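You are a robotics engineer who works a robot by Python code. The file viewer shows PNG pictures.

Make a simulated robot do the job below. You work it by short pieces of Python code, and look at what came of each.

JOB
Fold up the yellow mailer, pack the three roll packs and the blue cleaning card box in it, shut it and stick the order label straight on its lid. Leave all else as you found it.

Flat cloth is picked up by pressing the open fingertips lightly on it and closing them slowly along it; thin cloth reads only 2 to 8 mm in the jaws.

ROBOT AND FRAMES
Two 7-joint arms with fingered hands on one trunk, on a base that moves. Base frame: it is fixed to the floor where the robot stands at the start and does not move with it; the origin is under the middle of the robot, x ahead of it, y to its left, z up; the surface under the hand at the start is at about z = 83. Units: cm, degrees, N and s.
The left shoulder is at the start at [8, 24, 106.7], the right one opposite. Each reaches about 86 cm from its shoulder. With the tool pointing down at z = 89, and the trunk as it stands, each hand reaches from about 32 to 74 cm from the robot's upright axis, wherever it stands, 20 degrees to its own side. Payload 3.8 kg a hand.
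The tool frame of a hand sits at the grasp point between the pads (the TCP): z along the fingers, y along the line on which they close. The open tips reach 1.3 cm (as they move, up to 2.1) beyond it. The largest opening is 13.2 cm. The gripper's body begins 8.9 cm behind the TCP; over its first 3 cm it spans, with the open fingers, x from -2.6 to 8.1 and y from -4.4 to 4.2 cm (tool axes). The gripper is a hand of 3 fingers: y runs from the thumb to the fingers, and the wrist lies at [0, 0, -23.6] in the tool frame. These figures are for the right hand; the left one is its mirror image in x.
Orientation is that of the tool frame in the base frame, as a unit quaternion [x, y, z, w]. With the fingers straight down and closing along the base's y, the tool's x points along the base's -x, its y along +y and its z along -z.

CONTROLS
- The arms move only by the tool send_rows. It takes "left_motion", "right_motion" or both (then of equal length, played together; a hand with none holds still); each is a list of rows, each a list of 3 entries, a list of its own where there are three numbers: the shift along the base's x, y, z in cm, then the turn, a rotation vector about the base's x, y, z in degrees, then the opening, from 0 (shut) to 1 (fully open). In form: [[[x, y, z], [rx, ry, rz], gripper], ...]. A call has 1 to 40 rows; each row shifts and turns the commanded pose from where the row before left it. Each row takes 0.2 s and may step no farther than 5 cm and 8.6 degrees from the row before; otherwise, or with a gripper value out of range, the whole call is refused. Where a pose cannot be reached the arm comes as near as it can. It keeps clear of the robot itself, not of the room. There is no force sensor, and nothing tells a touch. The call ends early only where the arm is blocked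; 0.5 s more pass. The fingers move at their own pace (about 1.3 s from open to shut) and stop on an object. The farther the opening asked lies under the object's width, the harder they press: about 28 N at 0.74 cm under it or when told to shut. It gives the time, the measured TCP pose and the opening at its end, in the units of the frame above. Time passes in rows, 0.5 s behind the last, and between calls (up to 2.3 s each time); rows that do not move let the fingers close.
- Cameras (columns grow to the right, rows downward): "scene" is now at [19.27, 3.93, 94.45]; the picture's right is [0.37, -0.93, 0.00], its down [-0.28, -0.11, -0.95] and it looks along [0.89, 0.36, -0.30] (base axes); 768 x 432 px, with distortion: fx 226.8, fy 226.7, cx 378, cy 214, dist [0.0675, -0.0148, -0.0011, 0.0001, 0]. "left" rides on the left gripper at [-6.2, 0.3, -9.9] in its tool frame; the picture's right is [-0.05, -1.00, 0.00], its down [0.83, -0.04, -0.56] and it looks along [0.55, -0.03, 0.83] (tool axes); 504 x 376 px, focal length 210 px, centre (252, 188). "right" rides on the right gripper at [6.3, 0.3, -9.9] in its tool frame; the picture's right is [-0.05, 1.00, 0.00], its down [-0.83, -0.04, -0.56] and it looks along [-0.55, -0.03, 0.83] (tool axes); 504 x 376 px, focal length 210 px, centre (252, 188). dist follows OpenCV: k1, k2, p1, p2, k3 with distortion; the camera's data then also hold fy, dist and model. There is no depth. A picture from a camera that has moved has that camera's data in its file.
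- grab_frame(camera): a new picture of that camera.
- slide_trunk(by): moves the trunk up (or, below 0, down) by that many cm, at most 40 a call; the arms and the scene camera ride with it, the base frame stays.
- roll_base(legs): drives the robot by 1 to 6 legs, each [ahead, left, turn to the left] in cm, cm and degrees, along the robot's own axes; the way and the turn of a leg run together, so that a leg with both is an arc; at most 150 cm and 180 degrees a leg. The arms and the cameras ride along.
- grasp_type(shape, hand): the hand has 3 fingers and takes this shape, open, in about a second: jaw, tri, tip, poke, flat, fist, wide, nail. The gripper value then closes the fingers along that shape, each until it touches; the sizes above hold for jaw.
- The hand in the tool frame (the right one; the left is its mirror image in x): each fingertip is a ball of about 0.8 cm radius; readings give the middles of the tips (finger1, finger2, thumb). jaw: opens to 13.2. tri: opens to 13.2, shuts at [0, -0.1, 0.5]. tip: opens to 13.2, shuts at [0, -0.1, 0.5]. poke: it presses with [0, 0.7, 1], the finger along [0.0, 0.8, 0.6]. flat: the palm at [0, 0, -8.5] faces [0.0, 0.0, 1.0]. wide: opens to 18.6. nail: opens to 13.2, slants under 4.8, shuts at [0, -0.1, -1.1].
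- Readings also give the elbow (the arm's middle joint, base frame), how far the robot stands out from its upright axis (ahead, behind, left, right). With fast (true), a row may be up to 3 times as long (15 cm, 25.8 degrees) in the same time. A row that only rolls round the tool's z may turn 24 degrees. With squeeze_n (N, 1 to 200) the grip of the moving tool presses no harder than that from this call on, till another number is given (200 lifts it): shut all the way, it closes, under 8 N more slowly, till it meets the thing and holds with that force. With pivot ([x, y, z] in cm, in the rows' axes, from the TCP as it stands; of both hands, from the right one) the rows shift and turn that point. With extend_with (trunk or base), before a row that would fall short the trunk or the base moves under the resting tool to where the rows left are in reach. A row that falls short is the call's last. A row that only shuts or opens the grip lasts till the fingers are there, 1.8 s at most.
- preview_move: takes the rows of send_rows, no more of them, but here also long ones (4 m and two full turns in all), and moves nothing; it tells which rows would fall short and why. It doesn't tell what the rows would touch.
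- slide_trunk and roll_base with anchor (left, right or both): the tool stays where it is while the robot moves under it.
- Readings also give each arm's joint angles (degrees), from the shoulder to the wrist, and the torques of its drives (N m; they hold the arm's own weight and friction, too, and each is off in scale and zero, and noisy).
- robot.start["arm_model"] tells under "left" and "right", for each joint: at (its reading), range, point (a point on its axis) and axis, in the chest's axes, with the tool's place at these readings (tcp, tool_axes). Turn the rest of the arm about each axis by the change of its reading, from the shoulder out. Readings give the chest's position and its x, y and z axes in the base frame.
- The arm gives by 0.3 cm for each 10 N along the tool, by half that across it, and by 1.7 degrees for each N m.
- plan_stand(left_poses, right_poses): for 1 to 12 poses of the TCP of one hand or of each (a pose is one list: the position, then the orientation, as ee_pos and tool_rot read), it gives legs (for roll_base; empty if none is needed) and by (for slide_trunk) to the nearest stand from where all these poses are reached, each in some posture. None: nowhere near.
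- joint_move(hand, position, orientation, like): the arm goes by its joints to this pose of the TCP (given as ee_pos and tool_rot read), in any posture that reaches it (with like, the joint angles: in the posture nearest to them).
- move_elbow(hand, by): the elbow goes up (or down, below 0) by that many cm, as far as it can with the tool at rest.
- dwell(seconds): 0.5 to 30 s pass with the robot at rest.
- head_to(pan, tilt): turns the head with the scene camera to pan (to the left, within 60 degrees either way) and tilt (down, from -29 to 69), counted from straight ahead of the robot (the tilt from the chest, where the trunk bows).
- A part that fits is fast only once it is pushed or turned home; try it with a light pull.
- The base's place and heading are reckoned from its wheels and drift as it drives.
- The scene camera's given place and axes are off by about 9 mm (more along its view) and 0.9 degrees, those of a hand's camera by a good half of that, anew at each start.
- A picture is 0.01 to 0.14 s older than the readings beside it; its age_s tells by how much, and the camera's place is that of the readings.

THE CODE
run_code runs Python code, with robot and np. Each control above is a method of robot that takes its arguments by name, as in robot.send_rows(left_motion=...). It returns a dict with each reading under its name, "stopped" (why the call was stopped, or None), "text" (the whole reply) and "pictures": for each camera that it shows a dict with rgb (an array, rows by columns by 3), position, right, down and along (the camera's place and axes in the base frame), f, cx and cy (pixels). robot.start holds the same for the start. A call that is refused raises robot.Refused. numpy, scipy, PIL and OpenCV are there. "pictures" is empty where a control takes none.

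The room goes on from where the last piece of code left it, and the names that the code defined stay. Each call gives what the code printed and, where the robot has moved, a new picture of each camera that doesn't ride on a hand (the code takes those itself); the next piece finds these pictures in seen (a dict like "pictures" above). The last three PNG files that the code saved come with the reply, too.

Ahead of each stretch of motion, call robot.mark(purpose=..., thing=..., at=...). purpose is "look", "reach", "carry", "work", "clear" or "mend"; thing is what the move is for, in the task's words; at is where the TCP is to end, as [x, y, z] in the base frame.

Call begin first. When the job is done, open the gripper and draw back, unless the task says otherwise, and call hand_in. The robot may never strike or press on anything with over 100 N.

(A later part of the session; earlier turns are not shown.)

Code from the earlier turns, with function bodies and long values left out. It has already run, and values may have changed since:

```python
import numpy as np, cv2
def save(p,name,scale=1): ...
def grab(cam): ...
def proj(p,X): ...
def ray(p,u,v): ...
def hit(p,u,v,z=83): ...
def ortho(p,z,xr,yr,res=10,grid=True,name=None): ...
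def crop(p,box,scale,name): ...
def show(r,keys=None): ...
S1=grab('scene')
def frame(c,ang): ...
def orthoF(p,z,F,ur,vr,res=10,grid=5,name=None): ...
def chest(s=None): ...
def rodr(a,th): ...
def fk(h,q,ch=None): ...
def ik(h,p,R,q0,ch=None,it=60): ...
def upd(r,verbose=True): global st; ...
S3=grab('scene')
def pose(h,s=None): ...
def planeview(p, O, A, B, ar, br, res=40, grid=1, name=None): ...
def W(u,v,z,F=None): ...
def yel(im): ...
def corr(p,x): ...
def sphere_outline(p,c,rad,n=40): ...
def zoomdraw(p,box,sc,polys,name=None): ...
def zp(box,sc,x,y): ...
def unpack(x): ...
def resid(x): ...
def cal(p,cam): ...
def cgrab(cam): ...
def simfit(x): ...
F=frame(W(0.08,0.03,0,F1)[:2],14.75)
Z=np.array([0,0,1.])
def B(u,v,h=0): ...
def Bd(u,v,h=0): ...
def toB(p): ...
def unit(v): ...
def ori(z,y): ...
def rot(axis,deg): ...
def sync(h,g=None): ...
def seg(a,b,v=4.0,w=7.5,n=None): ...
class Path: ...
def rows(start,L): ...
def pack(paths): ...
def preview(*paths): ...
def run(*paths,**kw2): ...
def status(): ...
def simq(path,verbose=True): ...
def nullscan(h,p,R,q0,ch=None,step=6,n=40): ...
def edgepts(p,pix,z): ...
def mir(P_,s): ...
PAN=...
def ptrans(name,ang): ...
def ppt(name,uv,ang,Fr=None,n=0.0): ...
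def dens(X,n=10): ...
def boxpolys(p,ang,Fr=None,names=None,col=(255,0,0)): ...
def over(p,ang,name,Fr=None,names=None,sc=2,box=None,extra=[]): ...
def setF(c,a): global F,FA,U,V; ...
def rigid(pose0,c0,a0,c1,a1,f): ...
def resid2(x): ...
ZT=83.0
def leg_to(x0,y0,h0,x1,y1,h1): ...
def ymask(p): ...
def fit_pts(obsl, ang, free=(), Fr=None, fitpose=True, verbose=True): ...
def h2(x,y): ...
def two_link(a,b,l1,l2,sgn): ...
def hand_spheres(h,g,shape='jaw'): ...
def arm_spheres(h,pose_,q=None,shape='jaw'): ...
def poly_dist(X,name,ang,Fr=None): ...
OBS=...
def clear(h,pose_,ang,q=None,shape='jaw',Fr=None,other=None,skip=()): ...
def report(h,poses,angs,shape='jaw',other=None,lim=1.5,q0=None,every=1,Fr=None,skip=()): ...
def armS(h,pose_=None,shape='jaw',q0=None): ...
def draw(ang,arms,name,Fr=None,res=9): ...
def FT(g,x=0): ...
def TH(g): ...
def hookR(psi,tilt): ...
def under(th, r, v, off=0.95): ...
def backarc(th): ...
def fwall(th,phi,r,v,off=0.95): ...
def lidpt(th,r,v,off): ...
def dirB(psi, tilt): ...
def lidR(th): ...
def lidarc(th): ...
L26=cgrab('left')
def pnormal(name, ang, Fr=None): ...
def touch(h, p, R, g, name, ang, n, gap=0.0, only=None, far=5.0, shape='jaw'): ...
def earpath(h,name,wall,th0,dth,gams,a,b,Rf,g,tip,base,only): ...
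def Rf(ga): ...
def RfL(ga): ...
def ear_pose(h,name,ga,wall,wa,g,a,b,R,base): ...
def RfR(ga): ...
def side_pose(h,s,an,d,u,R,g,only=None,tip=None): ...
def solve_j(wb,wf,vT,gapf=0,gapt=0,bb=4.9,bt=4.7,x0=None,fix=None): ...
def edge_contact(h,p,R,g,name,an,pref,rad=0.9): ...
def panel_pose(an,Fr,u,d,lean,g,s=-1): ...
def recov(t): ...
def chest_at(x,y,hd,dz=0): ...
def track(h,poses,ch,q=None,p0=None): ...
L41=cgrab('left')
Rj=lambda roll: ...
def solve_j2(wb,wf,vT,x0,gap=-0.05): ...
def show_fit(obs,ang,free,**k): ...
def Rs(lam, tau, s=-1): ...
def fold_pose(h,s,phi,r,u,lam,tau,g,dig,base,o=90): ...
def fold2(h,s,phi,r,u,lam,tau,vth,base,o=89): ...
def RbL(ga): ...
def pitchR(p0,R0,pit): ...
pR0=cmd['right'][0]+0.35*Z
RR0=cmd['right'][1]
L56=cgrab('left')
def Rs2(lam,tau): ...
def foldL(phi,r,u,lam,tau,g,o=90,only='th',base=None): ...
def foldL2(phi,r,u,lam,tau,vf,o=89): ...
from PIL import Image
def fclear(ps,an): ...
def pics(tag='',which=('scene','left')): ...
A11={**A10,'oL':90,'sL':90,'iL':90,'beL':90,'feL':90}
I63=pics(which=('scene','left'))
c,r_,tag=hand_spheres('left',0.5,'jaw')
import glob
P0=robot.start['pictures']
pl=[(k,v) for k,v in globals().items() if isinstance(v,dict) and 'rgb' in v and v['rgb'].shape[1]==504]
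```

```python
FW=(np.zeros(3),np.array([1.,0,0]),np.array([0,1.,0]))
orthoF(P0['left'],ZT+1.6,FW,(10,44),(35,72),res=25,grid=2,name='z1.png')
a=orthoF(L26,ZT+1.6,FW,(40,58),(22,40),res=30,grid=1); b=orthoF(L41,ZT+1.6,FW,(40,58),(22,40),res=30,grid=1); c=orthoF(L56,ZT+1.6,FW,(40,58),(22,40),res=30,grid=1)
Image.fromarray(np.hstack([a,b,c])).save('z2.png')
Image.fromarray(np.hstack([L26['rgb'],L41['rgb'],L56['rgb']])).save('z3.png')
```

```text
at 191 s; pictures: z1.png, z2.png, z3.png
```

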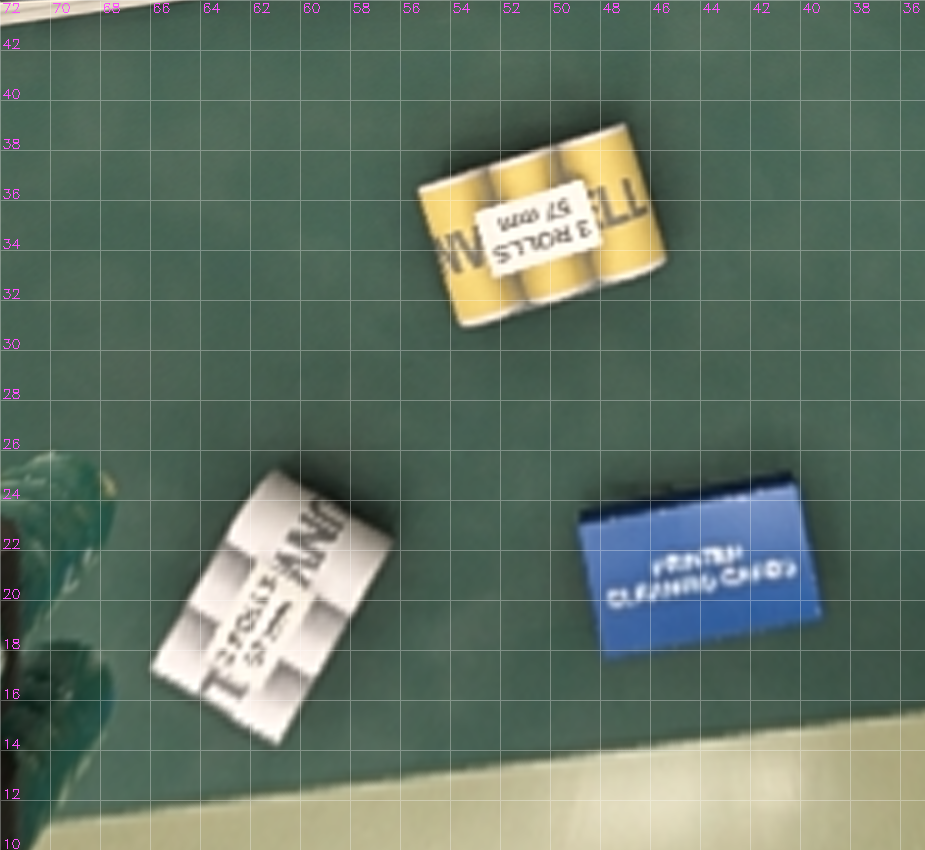

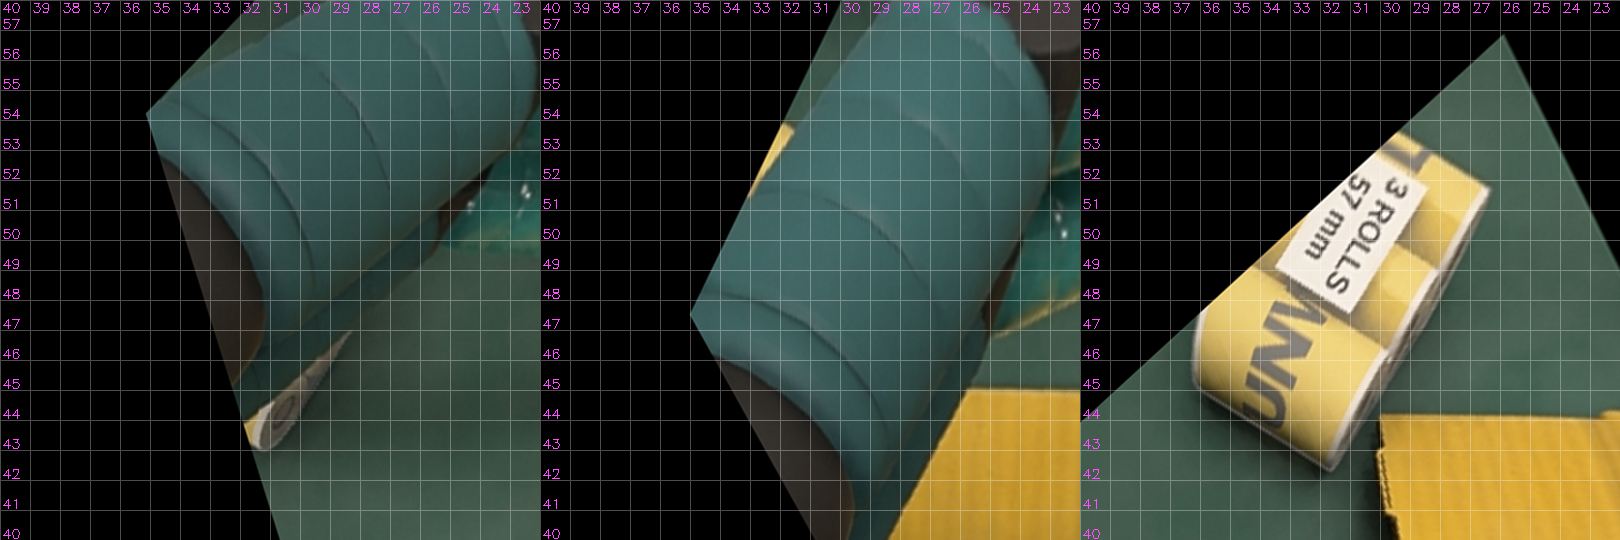

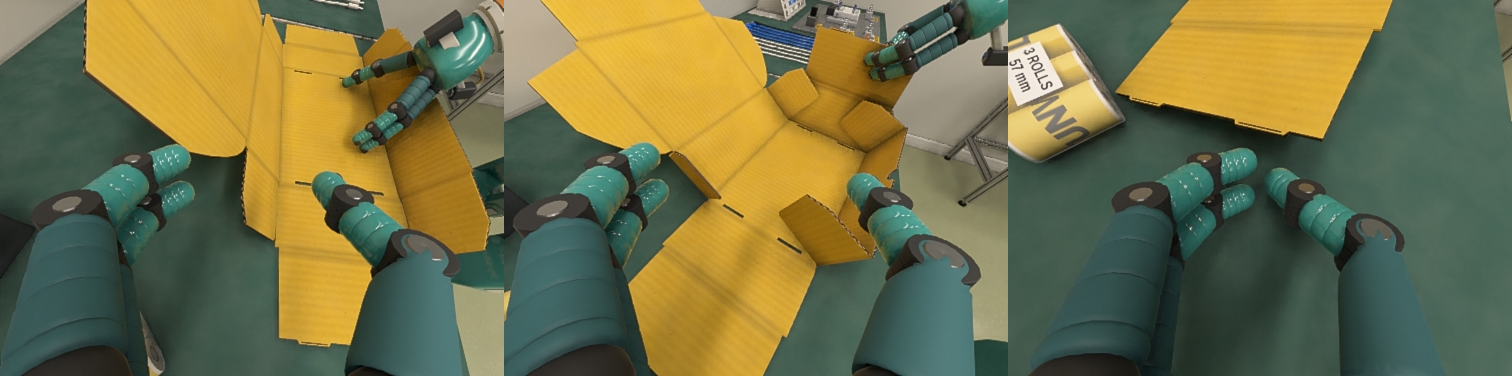

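```python
def tri(obs):
    A_=np.zeros((3,3));b_=np.zeros(3)
    for p,(x,y) in obs:
        d=ray(p,*h2(x,y)); d=d/np.linalg.norm(d); M=np.eye(3)-np.outer(d,d); A_+=M; b_+=M@p['position']
    X_=np.linalg.solve(A_,b_)
    return X_.round(2),[round(float(np.linalg.norm(proj(p,X_[None])[0]-np.array(h2(*q)))),1) for p,q in obs]
S0=P0['scene']; Sn=I63['scene']
print('card top right',tri([(S0,(523,131)),(S1,(534,267)),(S3,(277,291))]))
print('card top left',tri([(S0,(209,151)),(S1,(232,267))]))
for p,q in [(S0,(457,421)),(S1,(470,555)),(S3,(180,674)),(Sn,(284,373))]: print('card bottom right',hit(p,*h2(*q),ZT).round(1))
for p,q in [(S0,(113,399)),(S1,(141,514))]: print('card bottom left',hit(p,*h2(*q),ZT).round(1))
for p,q in [(S0,(584,380)),(S1,(587,476)),(S3,(382,539)),(Sn,(372,288))]: print('foot rear right',hit(p,*h2(*q),ZT).round(1))
def packpolys(p,c,a,D=3.0,W=5.7,col=(255,0,0)):
    e=np.array([np.cos(np.radians(a)),np.sin(np.radians(a)),0]); f=np.cross(Z,e); out=[]
    t=np.linspace(0,2*np.pi,25)[:,None]
    for k in (-1,0,1):
        for s in (-1,1):
            C=np.array([c[0],c[1],c[2] if len(c)>2 else ZT])+D/2*Z+k*D*e+s*W/2*f
            out.append((proj(p,C+D/2*(np.cos(t)*e+np.sin(t)*Z)),col))
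    return out
def cubpolys(p,c,a,dim,col=(255,0,0)):
    e=np.array([np.cos(np.radians(a)),np.sin(np.radians(a)),0]); f=np.cross(Z,e); out=[]
    C=np.array([c[0],c[1],c[2] if len(c)>2 else ZT]); sq=[(-1,-1),(1,-1),(1,1),(-1,1),(-1,-1)]
    for h_ in (0,dim[2]): out.append((proj(p,np.array([C+i*dim[0]/2*e+j*dim[1]/2*f+h_*Z for i,j in sq])),col))
    return out
def crop(p,X_,rad,polys,size=400):
    q=proj(p,np.array(X_,float)[None])[0]; d=(np.array(X_)-p['position'])@p['along']; r_=int(max(12,rad*p['f']/d))
    x,y=int(q[0]),int(q[1]); im=zoomdraw(p,(x-r_,y-r_,x+r_,y+r_),size/(2*r_),polys)
    return cv2.resize(im,(size,size))
PK={'A':((48.5,31.2),150),'B':((35.0,50.35),107),'W':((19.8,61.2),149.5)}
c,a=PK['A']; r1=[crop(p,(*c,84.5),8,packpolys(p,c,a)) for p in (L56,Sn,S1,S0)]
c,a=PK['B']; r2=[crop(p,(*c,84.5),8,packpolys(p,c,a)) for p in (P0['left'],Sn,S1,S0)]
Image.fromarray(np.vstack([np.hstack(r1),np.hstack(r2)])).save('z1.png')
```

```text
card top right (array([ 59.92,  45.04, 108.65]), [0.2, 1.2, 1.3])
card top left (array([ 54.65,  86.95, 108.42]), [0.5, 0.5])
card bottom right [45.6 42.7 83. ]
card bottom right [46.  42.9 83. ]
card bottom right [45.4 42.5 83. ]
card bottom right [46.9 44.7 83. ]
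card bottom left [38.7 79.4 83. ]
card bottom left [39.7 82.3 83. ]
foot rear right [64.4 45.7 83. ]
foot rear right [64.6 45.9 83. ]
foot rear right [63.7 45.3 83. ]
foot rear right [66.  47.3 83. ]
at 191 s; pictures: z1.png
```

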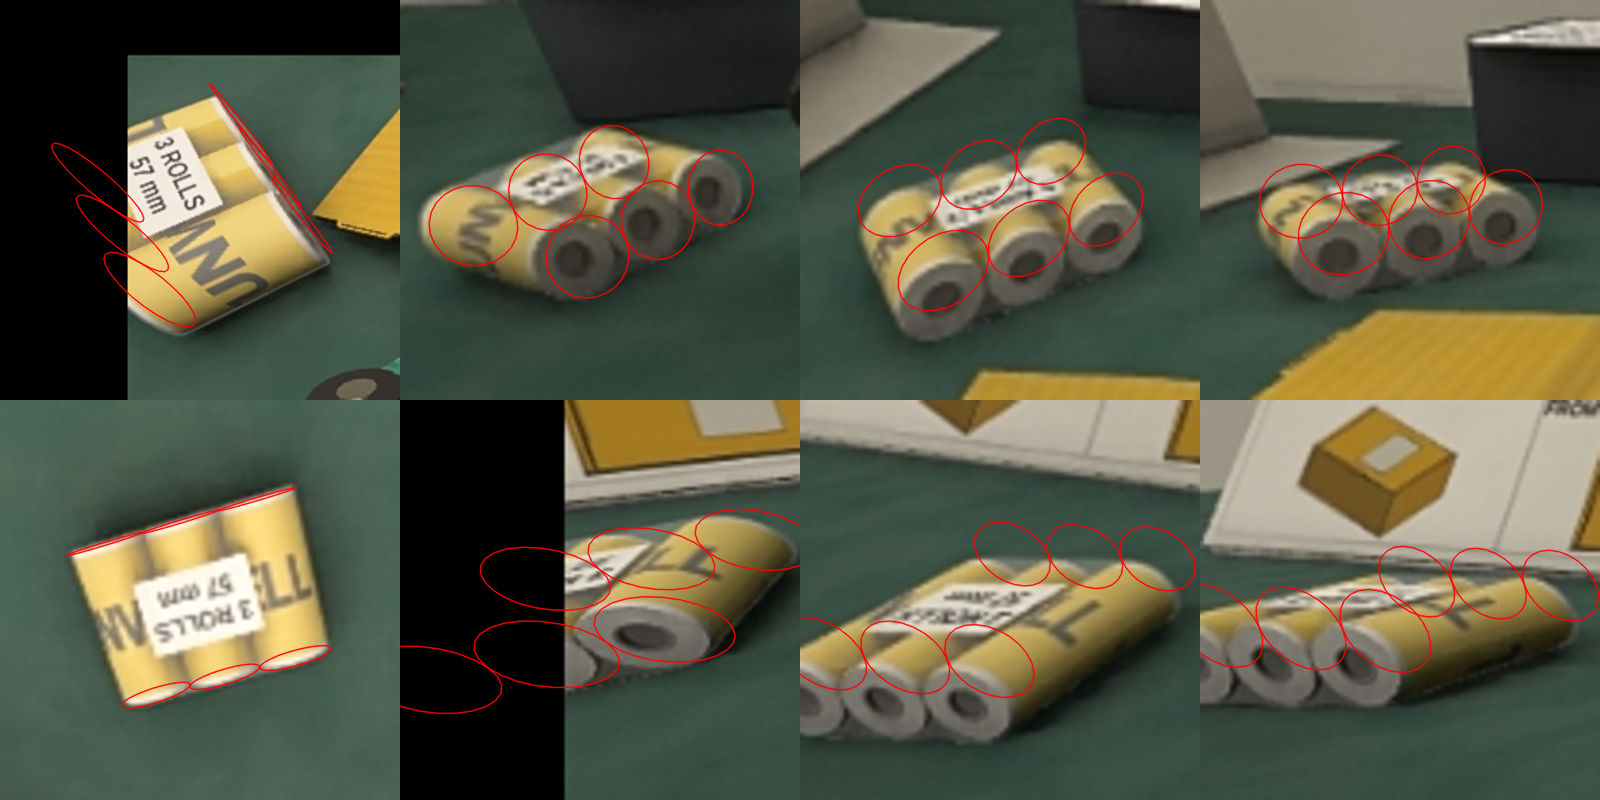

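```python
OBS.pop('card',None)
for i in range(9):
    h_=1.5+3*i; 
    for j,(y_,dx) in enumerate([(49,-0.7),(60,-2.6),(76,-5.0)]):
        OBS['card%d%d'%(i,j)]=(np.array([45.7+dx+0.555*h_+4,y_+0.07*h_,ZT+h_]),np.array([5.0,[6.3,6,10][j],1.5]))
OBS['packW']=(np.array([19.8,61.2,84.5]),np.array([5,4.7,1.5]))
A11={**A11,'wL':3,'wR':3,'tuck':0,'lid':-3,'back':86,'front':89}
def Rg(a,lean=0):
    y=np.array([np.cos(np.radians(a)),np.sin(np.radians(a)),0]); return rot(y,lean)@ori(-Z,y)
Rt=Rg(150,10); print(Rt[:,2],-Rt[:,0])
def Rw(s,psi,tilt,n):
    z=dirB(-s*psi,tilt); y=n-(n@z)*z; return ori(z,y/np.linalg.norm(y))
def wpose(s,an,psi,tilt,g,sd=(11.6,5.6),back=0,off=0):
    nm='wL' if s>0 else 'wR'; X=ppt(nm,(16.516+sd[0],s*(12+sd[1])),an)[0]; n=-pnormal(nm,an)
    R=Rw(s,psi,tilt,n); return (X+off*n-(0.45+back)*R[:,2],R,g)
print(-pnormal('wR',A11), toB(wpose(-1,A11,60,52,0)[0]))
RWAIT=wpose(-1,A11,60,52,0.35,back=5.5)
PR=Path('right')
PR.to(pR0,RR0,0.0,n=1).to(pR0+0.3*Z,RR0,0.25,n=2)
PR.curve([pR0-5*RR0[:,2]+1.5*Z,B(-8,-12,16),B(-3,-21,23),RWAIT[0]],RWAIT[1],0.35,v=3.0)
cA=np.array([48.5,31.2,ZT]); RA=Rg(150,0)
PL=Path('left')
PL.curve([B(-1.8,12.1,11),B(-1.5,15,14.5),B(4,27,14.5),cA+9.5*Z],RA,0.88,v=3.0)
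n=max(len(PL.L),len(PR.L)); print(len(PL.L),len(PR.L))
report('right',PR.L,A11,lim=1.5); report('left',PL.L,A11,lim=1.5)
```

```text
[-0.08682409 -0.15038373 -0.98480775] [ 0.49240388  0.85286853 -0.17364818]
[ 0.98869646 -0.08756633 -0.12170233] [  9.84938461 -17.89941918  20.20918079]
10 14
0 [-8.5 -4.6  5.5] q [45, 50, -32, 104, 90, -78, 40]  {'front': (-0.12, 'thd')}
1 [-8.5 -4.6  5.7] q [45, 50, -32, 104, 90, -78, 41]  {'front': (0.7, 'thd')}
2 [-8.5 -4.6  5.8] q [45, 50, -32, 104, 91, -78, 41]  {}
3 [-8.4 -6.2  8.3] q [44, 53, -29, 106, 93, -78, 42]  {'front': (1.45, 'thd')}
4 [-8.1 -8.  10.6] q [43, 56, -25, 107, 95, -78, 43]  {}
5 [-7.6 -9.9 12.8] q [42, 59, -22, 107, 98, -78, 42]  {}
6 [ -6.7 -11.8  14.9] q [42, 61, -19, 106, 100, -78, 42]  {}
7 [ -5.6 -13.8  16.8] q [42, 62, -16, 104, 103, -79, 41]  {}
8 [ -4.2 -15.7  18.5] q [43, 63, -14, 101, 104, -79, 39]  {}
9 [ -2.4 -17.5  20.1] q [45, 64, -13, 96, 105, -80, 38]  {}
10 [ -0.3 -19.   21.4] q [48, 63, -13, 91, 105, -80, 36]  {}
11 [  2.1 -20.3  22.5] q [51, 62, -14, 86, 105, -81, 34]  {}
12 [  4.8 -21.2  23.2] q [54, 60, -15, 79, 104, -81, 32]  {}
13 [  7.7 -21.7  23.6] q [58, 58, -16, 73, 102, -80, 30]  {}
0 [-1.6 12.6  9.2] q [95, 38, -81, 97, -103, 87, -1]  {}
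1 [-1.1 14.3 11.3] q [95, 41, -79, 97, -100, 89, 2]  {}
2 [-0.1 16.7 12.4] q [95, 44, -78, 96, -97, 90, 4]  {}
3 [ 1.  19.1 13. ] q [94, 48, -77, 94, -95, 90, 5]  {}
4 [ 2.4 21.6 13.1] q [93, 50, -76, 92, -94, 89, 6]  {}
5 [ 3.8 23.9 12.9] q [92, 52, -75, 88, -93, 89, 7]  {'wL': (1.44, 'thp')}
6 [ 5.4 26.2 12.5] q [91, 53, -75, 84, -91, 88, 7]  {'wL': (0.83, 'thp')}
7 [ 7.  28.3 11.8] q [90, 54, -75, 78, -90, 87, 7]  {}
8 [ 8.8 30.2 10.8] q [88, 53, -74, 71, -89, 86, 7]  {}
9 [10.7 31.8  9.5] q [87, 50, -74, 62, -88, 85, 6]  {}
at 191 s; pictures: none, as the robot has not moved
```

```python
PL=Path('left')
PL.curve([B(-1.8,12.1,11),B(-3,15,14.5),B(-1,30,14.5),cA+9.0*Z],RA,0.88,n=14)
report('left',PL.L,A11,lim=2.0)
preview(PL,PR)
robot.mark(purpose='reach',thing='roll pack (yellow, nearest)',at=PL.L[-1][0].tolist())
r=run(PL,PR)
I64=pics(which=('scene','left','right'))
c,a=PK['A']; p=I64['left']
zoomdraw(p,(0,0,504,376),2,packpolys(p,c,a),'l.png');
```

```text
0 [-1.8 12.4  8.6] q [95, 37, -82, 97, -104, 87, -1]  {'oL': (1.68, 'f2d'), 'sL': (1.8, 'f2d')}
1 [-1.9 13.5 10.4] q [95, 40, -80, 98, -101, 88, 2]  {'sL': (1.87, 'thd'), 'iL': (1.81, 'thd')}
2 [-1.9 15.2 11.6] q [95, 43, -79, 100, -99, 89, 4]  {'sL': (1.59, 'thd'), 'iL': (1.64, 'thd')}
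3 [-1.6 17.1 12.4] q [95, 46, -78, 100, -97, 90, 6]  {}
4 [-1.2 19.1 12.8] q [94, 49, -77, 101, -96, 90, 7]  {}
5 [-0.6 21.2 13. ] q [93, 52, -76, 100, -95, 89, 8]  {}
6 [ 0.2 23.1 13. ] q [92, 54, -76, 99, -94, 89, 9]  {}
7 [ 1.2 25.  12.8] q [91, 56, -75, 96, -93, 88, 9]  {}
8 [ 2.4 26.7 12.5] q [90, 57, -75, 93, -92, 88, 9]  {}
9 [ 3.8 28.2 12. ] q [89, 58, -75, 89, -91, 87, 9]  {}
10 [ 5.3 29.6 11.4] q [88, 57, -75, 84, -90, 86, 9]  {}
11 [ 7.  30.6 10.7] q [88, 56, -75, 78, -90, 86, 8]  {}
12 [ 8.8 31.3  9.9] q [87, 54, -75, 71, -89, 85, 7]  {}
13 [10.7 31.8  9. ] q [87, 50, -75, 62, -88, 85, 6]  {}
14 rows: every row is in reach
left fingertips at the last pose, as now bent (base frame): [[46.4, 33.9, 91.5], [45.2, 31.8, 91.5], [51.4, 29.6, 91.6]]
right fingertips at the last pose, as now bent (base frame): [[44.5, -21.3, 107.5], [44.2, -22.8, 105.6], [43.0, -21.6, 106.4]]
t 194.4 rows 14 stopped: None
  left box [10.74 31.71  8.99] meas-cmd [ 0.02 -0.04 -0.01] drot [-0.2 -0.3  0.1] w 11.54 tips [[-1.19, 6.63, 0.52], [1.22, 6.58, 0.56], [-0.01, -6.67, 0.42]] q [86.4, 50.7, -73.4, 62.9, -88.8, 84.9, 6.5]
  right box [  7.53 -21.49  23.67] meas-cmd [-0.15  0.17  0.07] drot [0.1 0.  0.2] w 4.61 tips [[1.2, 3.13, 0.47], [-1.21, 3.14, 0.49], [0.01, -3.19, 0.42]] q [57.8, 57.7, -15.2, 73.3, 101.6, -80.2, 30.6]
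at 194 s; pictures: scene, s.png, r.png, l.png
```

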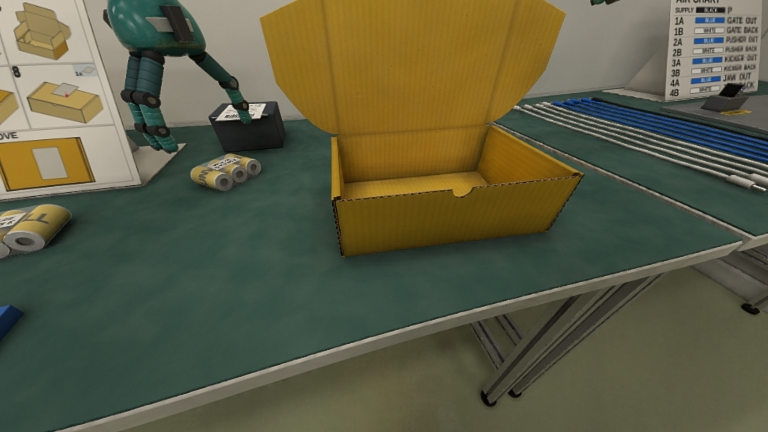

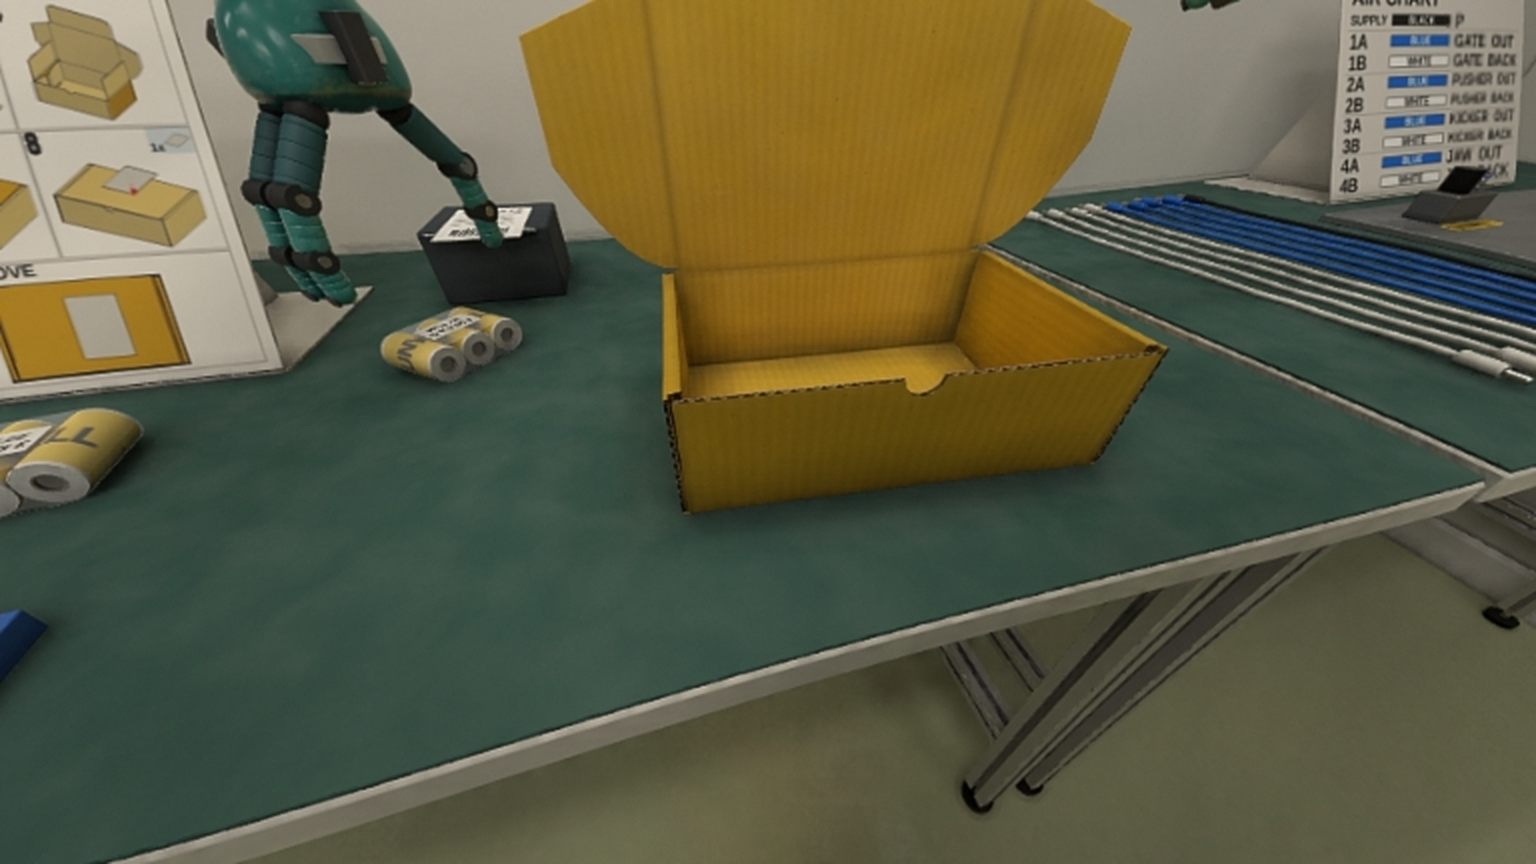

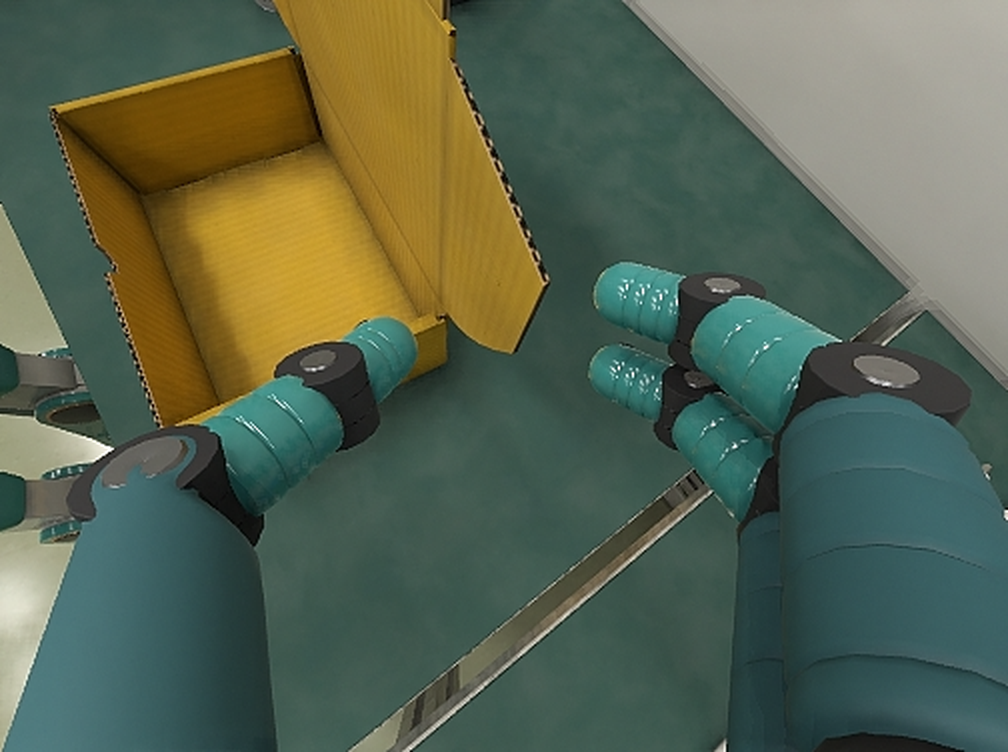

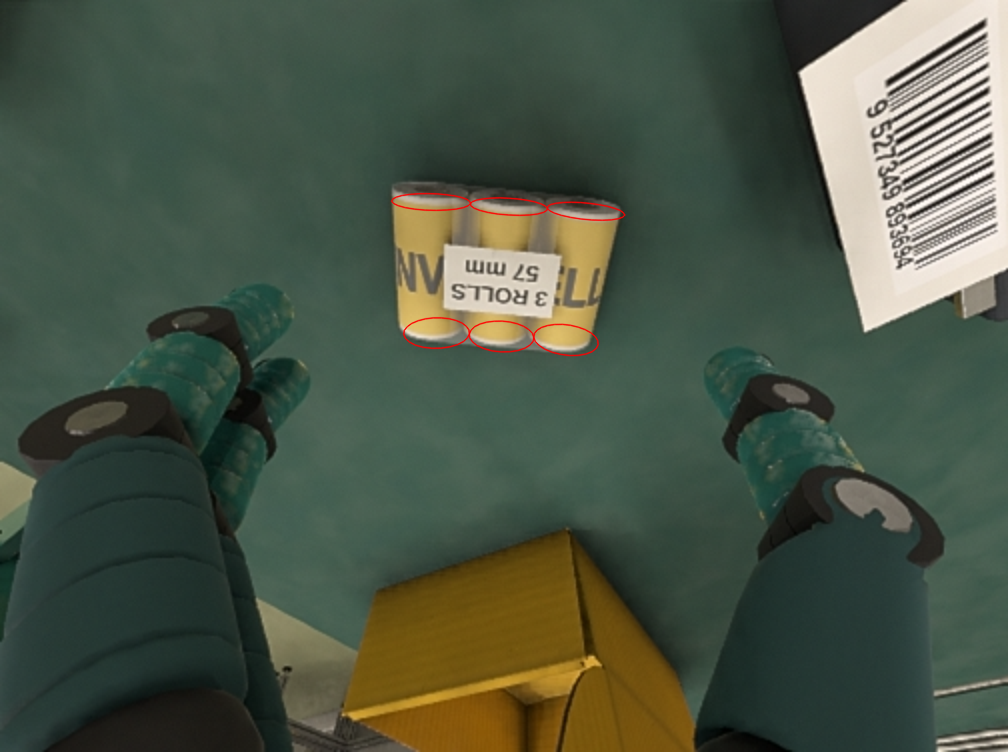

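```python
print(PAN['front'],PAN['oR'],PAN['oL'])
Sc,Rc,Lc=I64['scene'],I64['right'],I64['left']
pts=[(Sc,'base',(-8.33,13.1),h2(685,512)),(Sc,'base',(-8.33,-13.1),h2(1095,462)),
 (Sc,'wL',(29.82,19.28),h2(520,38)),(Sc,'wR',(29.82,-19.28),h2(1131,29)),(Sc,'wL',(23.79,19.28),h2(552,163)),(Sc,'wR',(23.79,-19.28),h2(1093,143)),
 (Sc,'oL',(-8.33,21.26),h2(664,398)),(Sc,'oR',(-8.33,-21.26),h2(1168,348)),
 (Rc,'wR',(29.82,-19.28),h2(547,282)),(Rc,'wR',(23.79,-19.28),h2(514,352)),(Rc,'base',(8.33,-13.1),h2(445,362)),(Rc,'oL',(-8.33,21.26),h2(50,107)),
 (Lc,'base',(8.33,13.1),h2(569,530)),(Lc,'base',(-8.33,13.1),h2(376,590)),(Lc,'oL',(-8.33,21.26),h2(342,713))]
res=fit_pts(pts,{**A11,'back':87},['lid','wL','wR','back','oL','oR'],F,True)
print(res)
```

```text
('base', ((np.float64(-8.333200000000001), np.float64(0.0)), (0, 1)), [(-8.333200000000001, -12.801), (-8.333200000000001, 12.801), (-16.4656, 12.801), (-16.4656, 1.0542), (-15.4114, 0.0), (-16.4656, -1.0542), (-16.4656, -12.801)]) ('base', ((np.float64(0.0), np.float64(-13.102200000000002)), (-1, 0)), [(-8.534, -13.102200000000002), (-8.534, -21.2848), (8.534, -21.2848), (8.534, -13.102200000000002)]) ('base', ((np.float64(0.0), np.float64(13.102200000000002)), (1, 0)), [(-8.534, 13.102200000000002), (-8.534, 21.2848), (8.534, 21.2848), (8.534, 13.102200000000002)])
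du,dv,da [-0.75 -0.9   4.58] {'lid': np.float64(13.3), 'wL': np.float64(9.7), 'wR': np.float64(12.6), 'back': np.float64(73.9), 'oL': np.float64(89.4), 'oR': np.float64(89.2)} res [-0.3  0.3 -0.6  0.1  0.9 -0.2  0.8 -1.1  1.   0.3 -0.9 -1.8  0.1  0.4
 -0.  -0.1 -0.2  0.1  0.3 -0.6 -0.5 -0.3 -0.2 -2.2 -2.8 -0.1  0.6  0.6
  0.8  0.3]
((array([35.87654827, -1.02609   ,  0.        ]), array([0.99902013, 0.04425822, 0.        ]), array([-0.04425822,  0.99902013,  0.        ])), np.float64(2.536637668215282), {'back': np.float64(73.86678630871428), 'front': 89, 'lid': np.float64(13.334278716113294), 'wL': np.float64(9.721745158074683), 'beL': 90, 'feL': 90, 'beR': 90, 'feR': 90, 'pitch': 0, 'oR': np.float64(89.24194832330322), 'sR': 90, 'iR': 90, 'oL': np.float64(89.41889148979732), 'sL': 90, 'iL': 90, 'wR': np.float64(12.620820103791933), 'tuck': 0})
at 194 s; pictures: none, as the robot has not moved
```

```python
pts2=[q for q in pts if q[1] not in('oL','oR')]+[(Sc,'oL',(-8.53,21.3),h2(664,398)),(Sc,'oR',(-8.53,-21.3),h2(1168,348)),(Rc,'oL',(-8.53,21.3),h2(50,107)),(Lc,'oL',(-8.53,21.3),h2(342,713)),
 (Sc,'lid',(16.6,12),h2(677,270)),(Sc,'lid',(16.6,-12),h2(983,247)),(Rc,'lid',(16.6,-12),h2(441,314)),(Rc,'wR',(32.2,-12),h2(450,62)),(Rc,'lid',(32.88,-12),h2(452,30))]
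f,fa,A12=fit_pts(pts2,{**A11,'back':87},['lid','wL','wR','back'],F,True)
over(Sc,A12,'s.png',f,box=(230,0,620,280),sc=3); over(Rc,A12,'r.png',f); over(Lc,A12,'l.png',f);
```

```text
du,dv,da [-0.65 -0.87  4.41] {'lid': np.float64(-9.7), 'wL': np.float64(-5.7), 'wR': np.float64(-4.0), 'back': np.float64(93.2)} res [-0.8 -0.5 -1.3 -0.1  0.4 -1.3  0.8 -2.1 -0.  -0.6  1.2 -2.9  4.5 -0.3
  0.1  0.9 -0.1 -0.5 -1.9 -0.4  1.1  0.3  0.4  0.4 -0.   0.4 -0.9 -2.1
  0.4  0.8  0.9  2.  -2.1  2.7 -6.5 -3.5 -0.1 -2.1 -0.   2.1]
at 194 s; pictures: s.png, r.png, l.png
```

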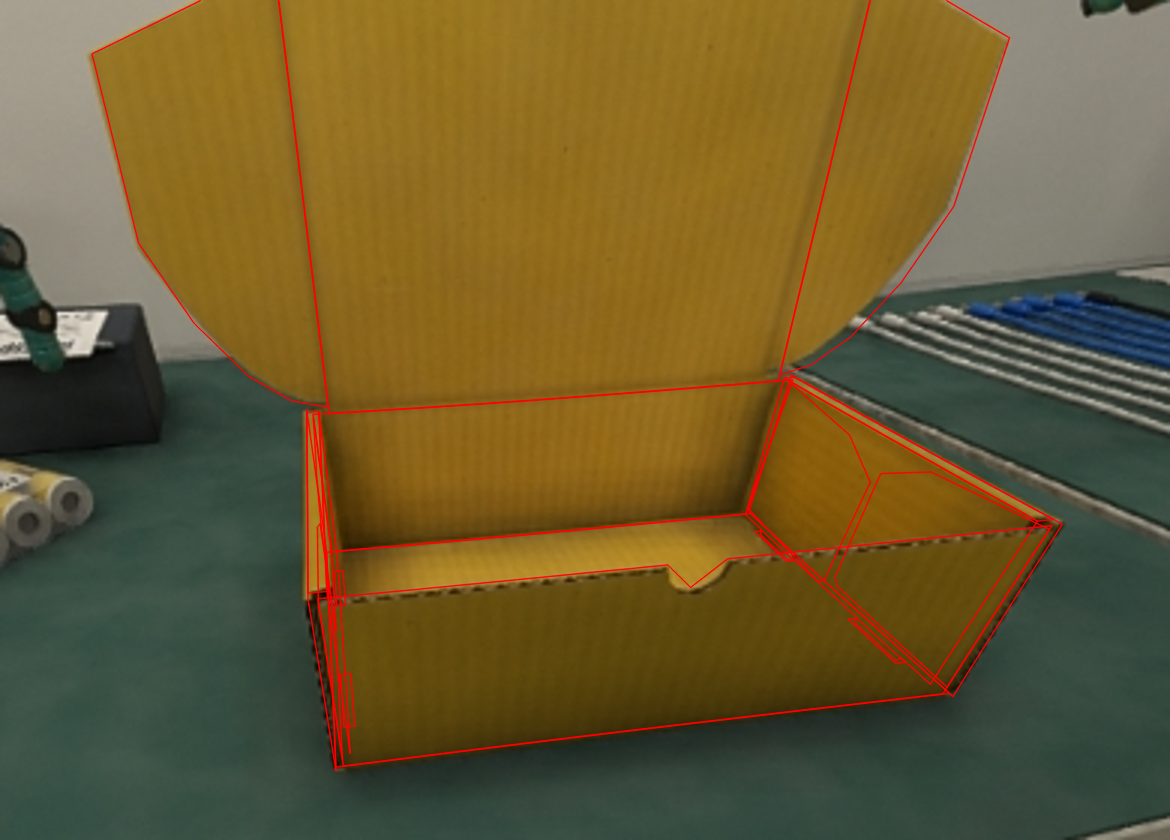

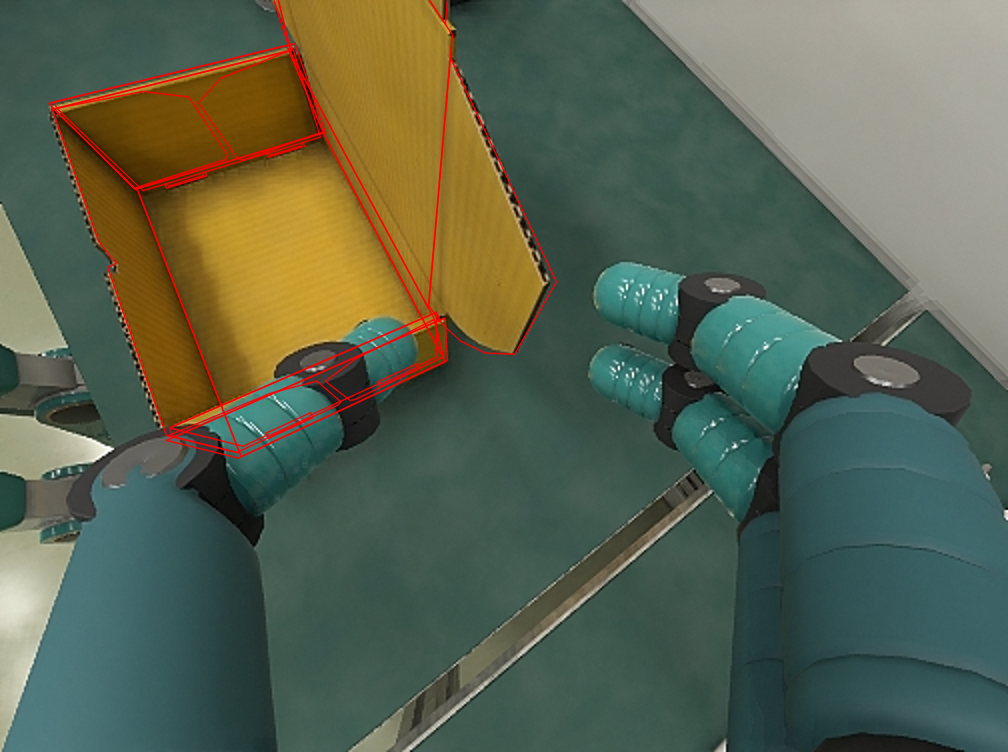

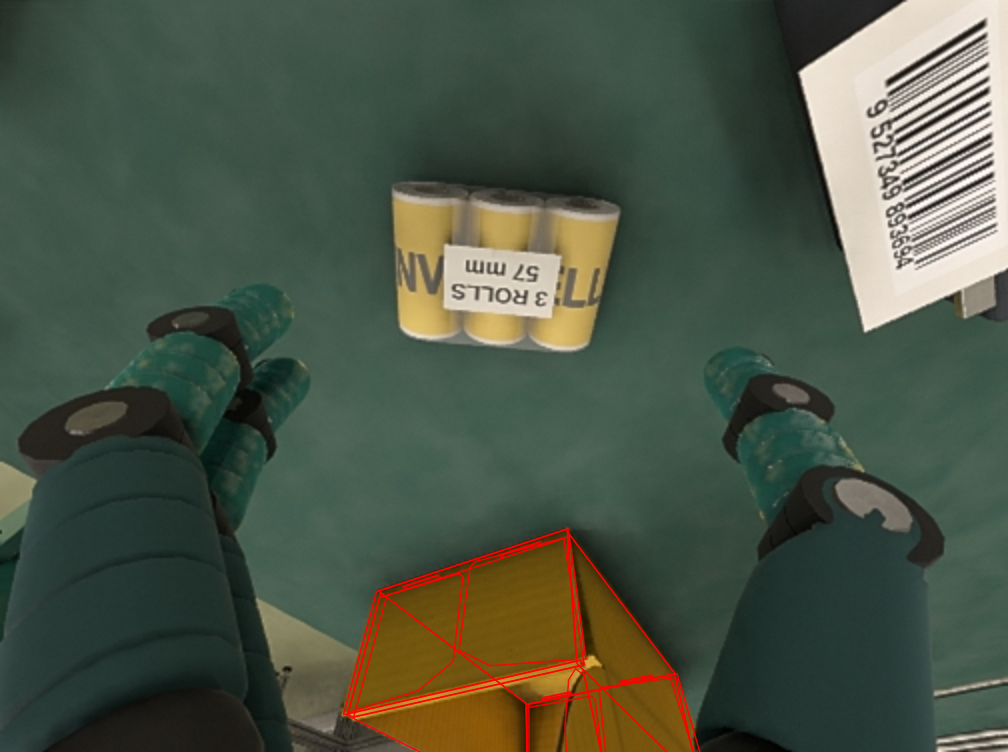

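```python
setF(np.array([35.95,-1.0]),2.45)
f,fa,A12=fit_pts(pts2,{**A11,'back':86},['lid','wL','wR'],F,True)
zoomdraw(Rc,(15,10,175,115),7,[],'z1.png')
cA=np.array([48.55,31.5,ZT]); aA=149.5
zoomdraw(Lc,(170,70,330,200),5,packpolys(Lc,cA,aA,D=2.95),'z2.png')
RA=Rg(aA,0); RB0=Rg(180+2.45,0)
PL=Path('left').to(cA+1.9*Z,RA,0.84,n=3).to(g=0.0,n=1)
G=len(PL.L)
PL.curve([cA+8*Z,B(4,31,14.5),B(-1,21,14.5),B(0,7,15.5),B(0,6.5,9.5)],RB0,0.0,v=3.5)
L2=[(p,R,0.67) for p,R,g in PL.L[G:]]
OB=dict(OBS); OBS.pop('packA')
report('left',PL.L[:3]+L2+[(B(0,6.5,6),RB0,.67),(B(0,6.5,2.15),RB0,.78)],A12,lim=2.0)
def loadclear(L,an,dim=(5.7,8.9,3.0),zc=0.45):
    g=np.array([[i*dim[0]/2,j*dim[1]/2,zc+k*dim[2]/2] for i in np.linspace(-1,1,5) for j in np.linspace(-1,1,7) for k in(-1,1)])
    for i,(p,R,_) in enumerate(L):
        X_=g@R.T+p; d={nm:round(float(poly_dist(X_,nm,an).min()),1) for nm in PAN}
        d={k:v for k,v in d.items() if v<2}
        if d: print('load',i,toB(p).round(1),d)
loadclear(L2,A12)
```

```text
du,dv,da [-0.02  0.03 -0.11] {'lid': np.float64(1.0), 'wL': np.float64(-4.8), 'wR': np.float64(-0.2)} res [-1.  -0.2 -1.2  0.2 -0.  -2.6  3.1 -3.5  0.1 -1.9  1.2 -3.6  1.1  0.6
  0.8  0.3 -0.5 -0.4 -2.2 -0.4  0.8  0.3  0.1  0.7  0.2  0.6 -1.3 -2.2
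  0.1  0.8  0.6 -0.2 -5.4  0.9  0.2 -6.5  0.3 -3.6 -0.3  0.6]
0 [13.9 31.7  6.6] q [85, 49, -74, 61, -90, 83, 6]  {}
1 [14.  31.8  4.3] q [83, 48, -75, 60, -90, 81, 5]  {}
2 [14.  31.9  1.9] q [81, 47, -75, 58, -91, 79, 4]  {'table': (0.6, 'f1d')}
3 [13.  31.7  5.2] q [83, 50, -74, 64, -90, 81, 10]  {}
4 [10.9 30.9  7.9] q [85, 54, -74, 73, -90, 84, 19]  {}
5 [ 8.6 29.5 10. ] q [86, 56, -73, 81, -89, 85, 27]  {}
6 [ 6.3 27.4 11.6] q [87, 57, -73, 87, -88, 87, 36]  {}
7 [ 4.3 24.8 12.7] q [89, 55, -72, 90, -88, 88, 45]  {}
8 [ 2.7 21.8 13.5] q [91, 52, -72, 92, -87, 89, 53]  {'wL': (0.55, 'thp')}
9 [ 1.5 18.5 13.8] q [92, 48, -72, 92, -87, 89, 60]  {'wL': (1.25, 'thp')}
10 [ 0.6 15.1 13.8] q [94, 43, -73, 90, -88, 89, 66]  {'wL': (1.77, 'thp')}
11 [ 0.2 11.7 13.4] q [95, 38, -73, 86, -88, 89, 71]  {}
12 [-0.   8.5 12.2] q [96, 32, -74, 81, -89, 88, 74]  {}
13 [0.  6.5 9.5] q [94, 28, -76, 77, -91, 86, 77]  {'lid': (1.94, 'thp')}
14 [0.  6.5 6. ] q [92, 27, -78, 76, -93, 83, 77]  {'front': (1.56, 'f1m'), 'lid': (1.75, 'thp')}
15 [0.  6.5 2.2] q [89, 25, -79, 74, -96, 80, 76]  {'base': (0.63, 'f1d'), 'front': (1.02, 'f2p'), 'back': (1.41, 'thp'), 'lid': (1.72, 'thp'), 'table': (0.85, 'f1d')}
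load 9 [-0.   8.5 12.2] {'sL': 1.9, 'iL': 1.9}
at 194 s; pictures: z1.png, z2.png
```

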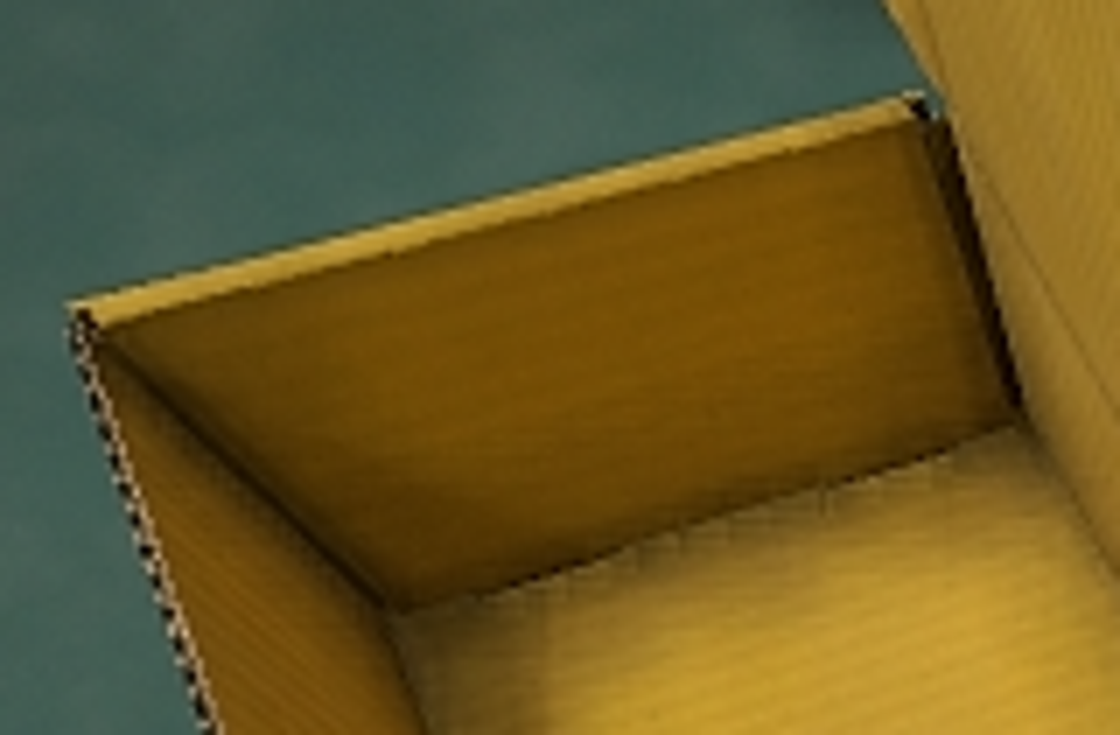

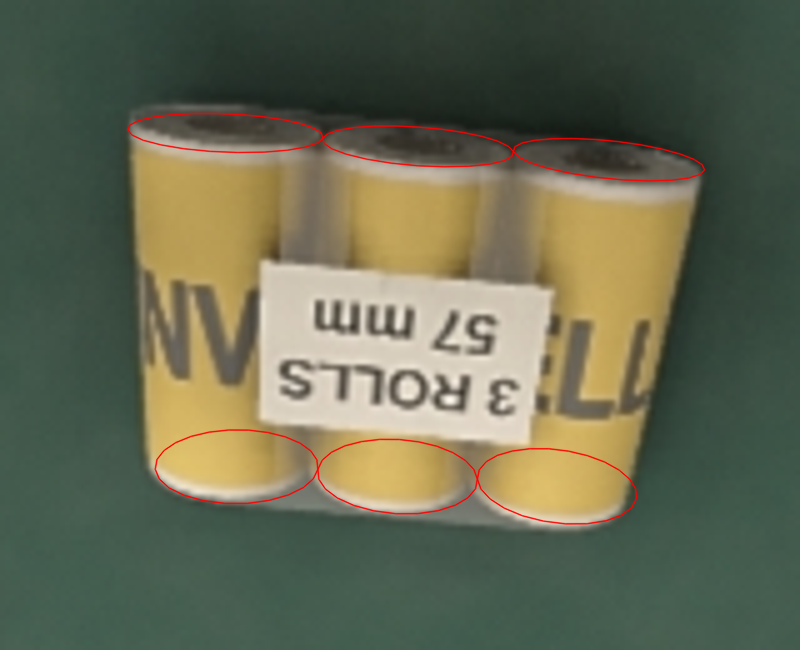

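```python
A12={**A12,'back':85.5,'lid':0,'wL':0,'wR':0}
PL=Path('left').to(cA+1.9*Z,RA,0.84,n=3).to(g=0.0,n=1)
robot.mark(purpose='reach',thing='roll pack (yellow, nearest)',at=(cA+1.9*Z).tolist())
r=run(PL,squeeze_n=14)
I65=pics(which=('left',))
```

```text
t 197.2 rows 4 stopped: None
  left box [14.18 31.97  1.91] meas-cmd [0.2  0.04 0.01] drot [-0.2 -0.3 -0. ] w 8.18 tips [[-1.21, 4.8, 0.48], [1.23, 4.78, 0.51], [-0.02, -5.23, 0.39]] q [81.0, 47.0, -74.9, 58.7, -91.2, 78.5, 4.0]
  right box [  6.58 -21.2   23.65] meas-cmd [-0.13  0.17  0.05] drot [ 0.  -0.   0.1] w 4.61 tips [[1.2, 3.13, 0.47], [-1.21, 3.14, 0.49], [0.01, -3.19, 0.42]] q [57.8, 57.7, -15.1, 73.5, 101.6, -80.1, 30.7]
at 197 s; pictures: scene, l.png
```

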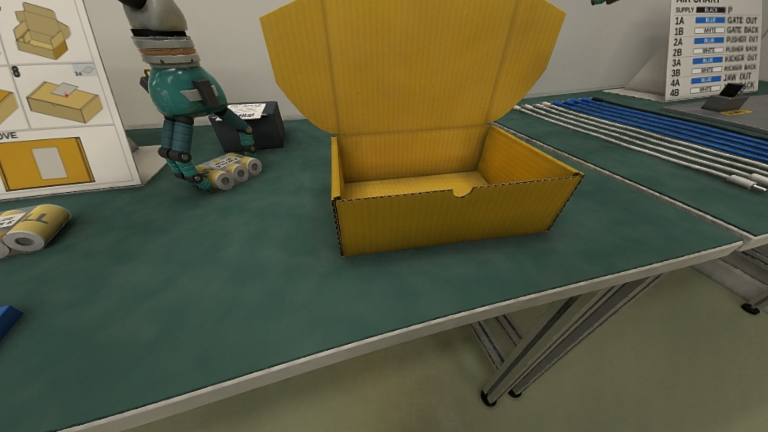

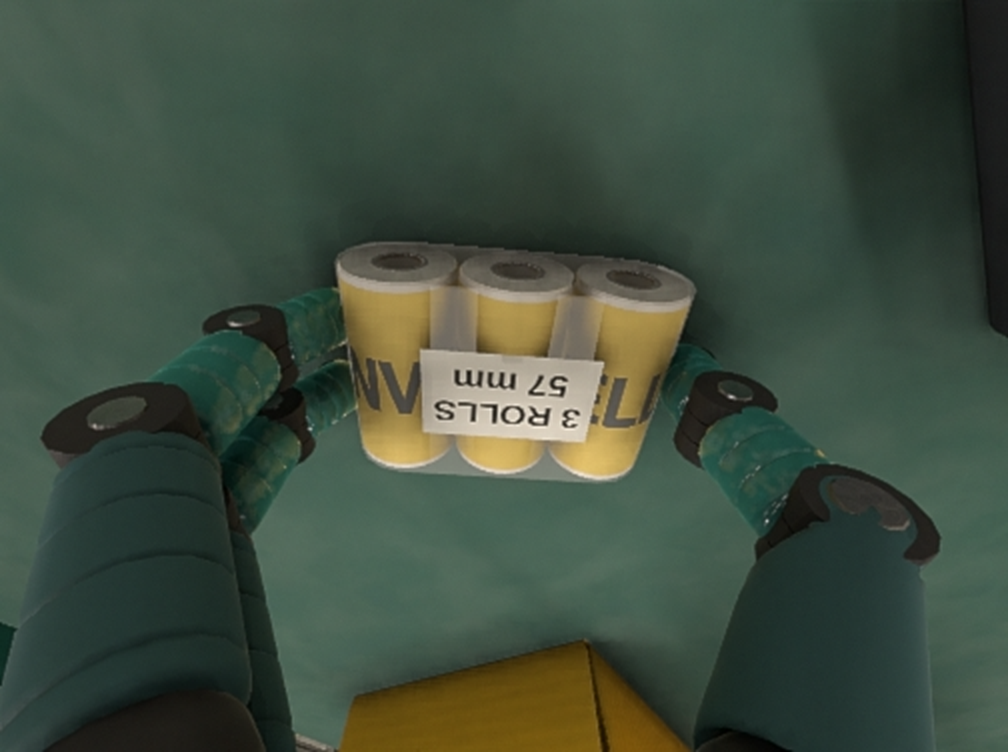

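```python
PL=Path('left')
PL.curve([cA+8*Z,B(2,33,14.5),B(-3.5,21,15),B(0,6,16),B(0.1,6.5,9.0)],RB0,0.0,v=3.8,r1=0.85)
PL.to(B(0.1,6.5,5.5),n=1).to(B(0.1,6.5,3.2),n=1).to(B(0.1,6.5,2.15),n=1)
L2=[(p,R,0.66) for p,R,g in PL.L]
report('left',L2,A12,lim=1.6); loadclear(L2[:-1],A12)
preview(PL)
```

```text
0 [12.7 31.9  5.3] q [83, 51, -74, 66, -90, 82, 11]  {}
1 [10.3 31.3  8. ] q [84, 55, -73, 75, -90, 84, 21]  {}
2 [ 7.6 30.1 10.1] q [85, 58, -73, 84, -89, 85, 30]  {}
3 [ 5.1 28.  11.7] q [87, 59, -72, 91, -88, 87, 40]  {}
4 [ 2.9 25.3 12.9] q [89, 57, -72, 95, -87, 88, 50]  {}
5 [ 1.3 22.1 13.7] q [90, 54, -72, 96, -87, 89, 58]  {}
6 [ 0.2 18.6 14.1] q [92, 49, -72, 95, -87, 89, 66]  {}
7 [-0.4 15.  14.1] q [94, 44, -73, 92, -87, 90, 72]  {}
8 [-0.5 11.4 13.5] q [95, 38, -73, 88, -88, 89, 77]  {}
9 [-0.2  8.  12.1] q [96, 32, -74, 81, -89, 88, 78]  {}
10 [0.1 6.5 9. ] q [94, 28, -76, 77, -91, 86, 77]  {}
11 [0.1 6.5 5.5] q [91, 26, -78, 75, -94, 83, 76]  {}
12 [0.1 6.5 3.2] q [90, 25, -79, 74, -95, 81, 76]  {'front': (1.25, 'f1p'), 'back': (1.58, 'thp')}
13 [0.1 6.5 2.2] q [89, 25, -79, 74, -96, 80, 76]  {'base': (0.63, 'f1d'), 'front': (1.23, 'f1p'), 'back': (1.5, 'thp'), 'table': (0.85, 'f1d')}
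load 12 [0.1 6.5 3.2] {'base': 1.0}
14 rows: every row is in reach
left fingertips at the last pose, as now bent (base frame): [[31.0, 6.5, 84.7], [31.1, 4.1, 84.7], [41.0, 5.7, 84.8]]
at 197 s; pictures: scene
```

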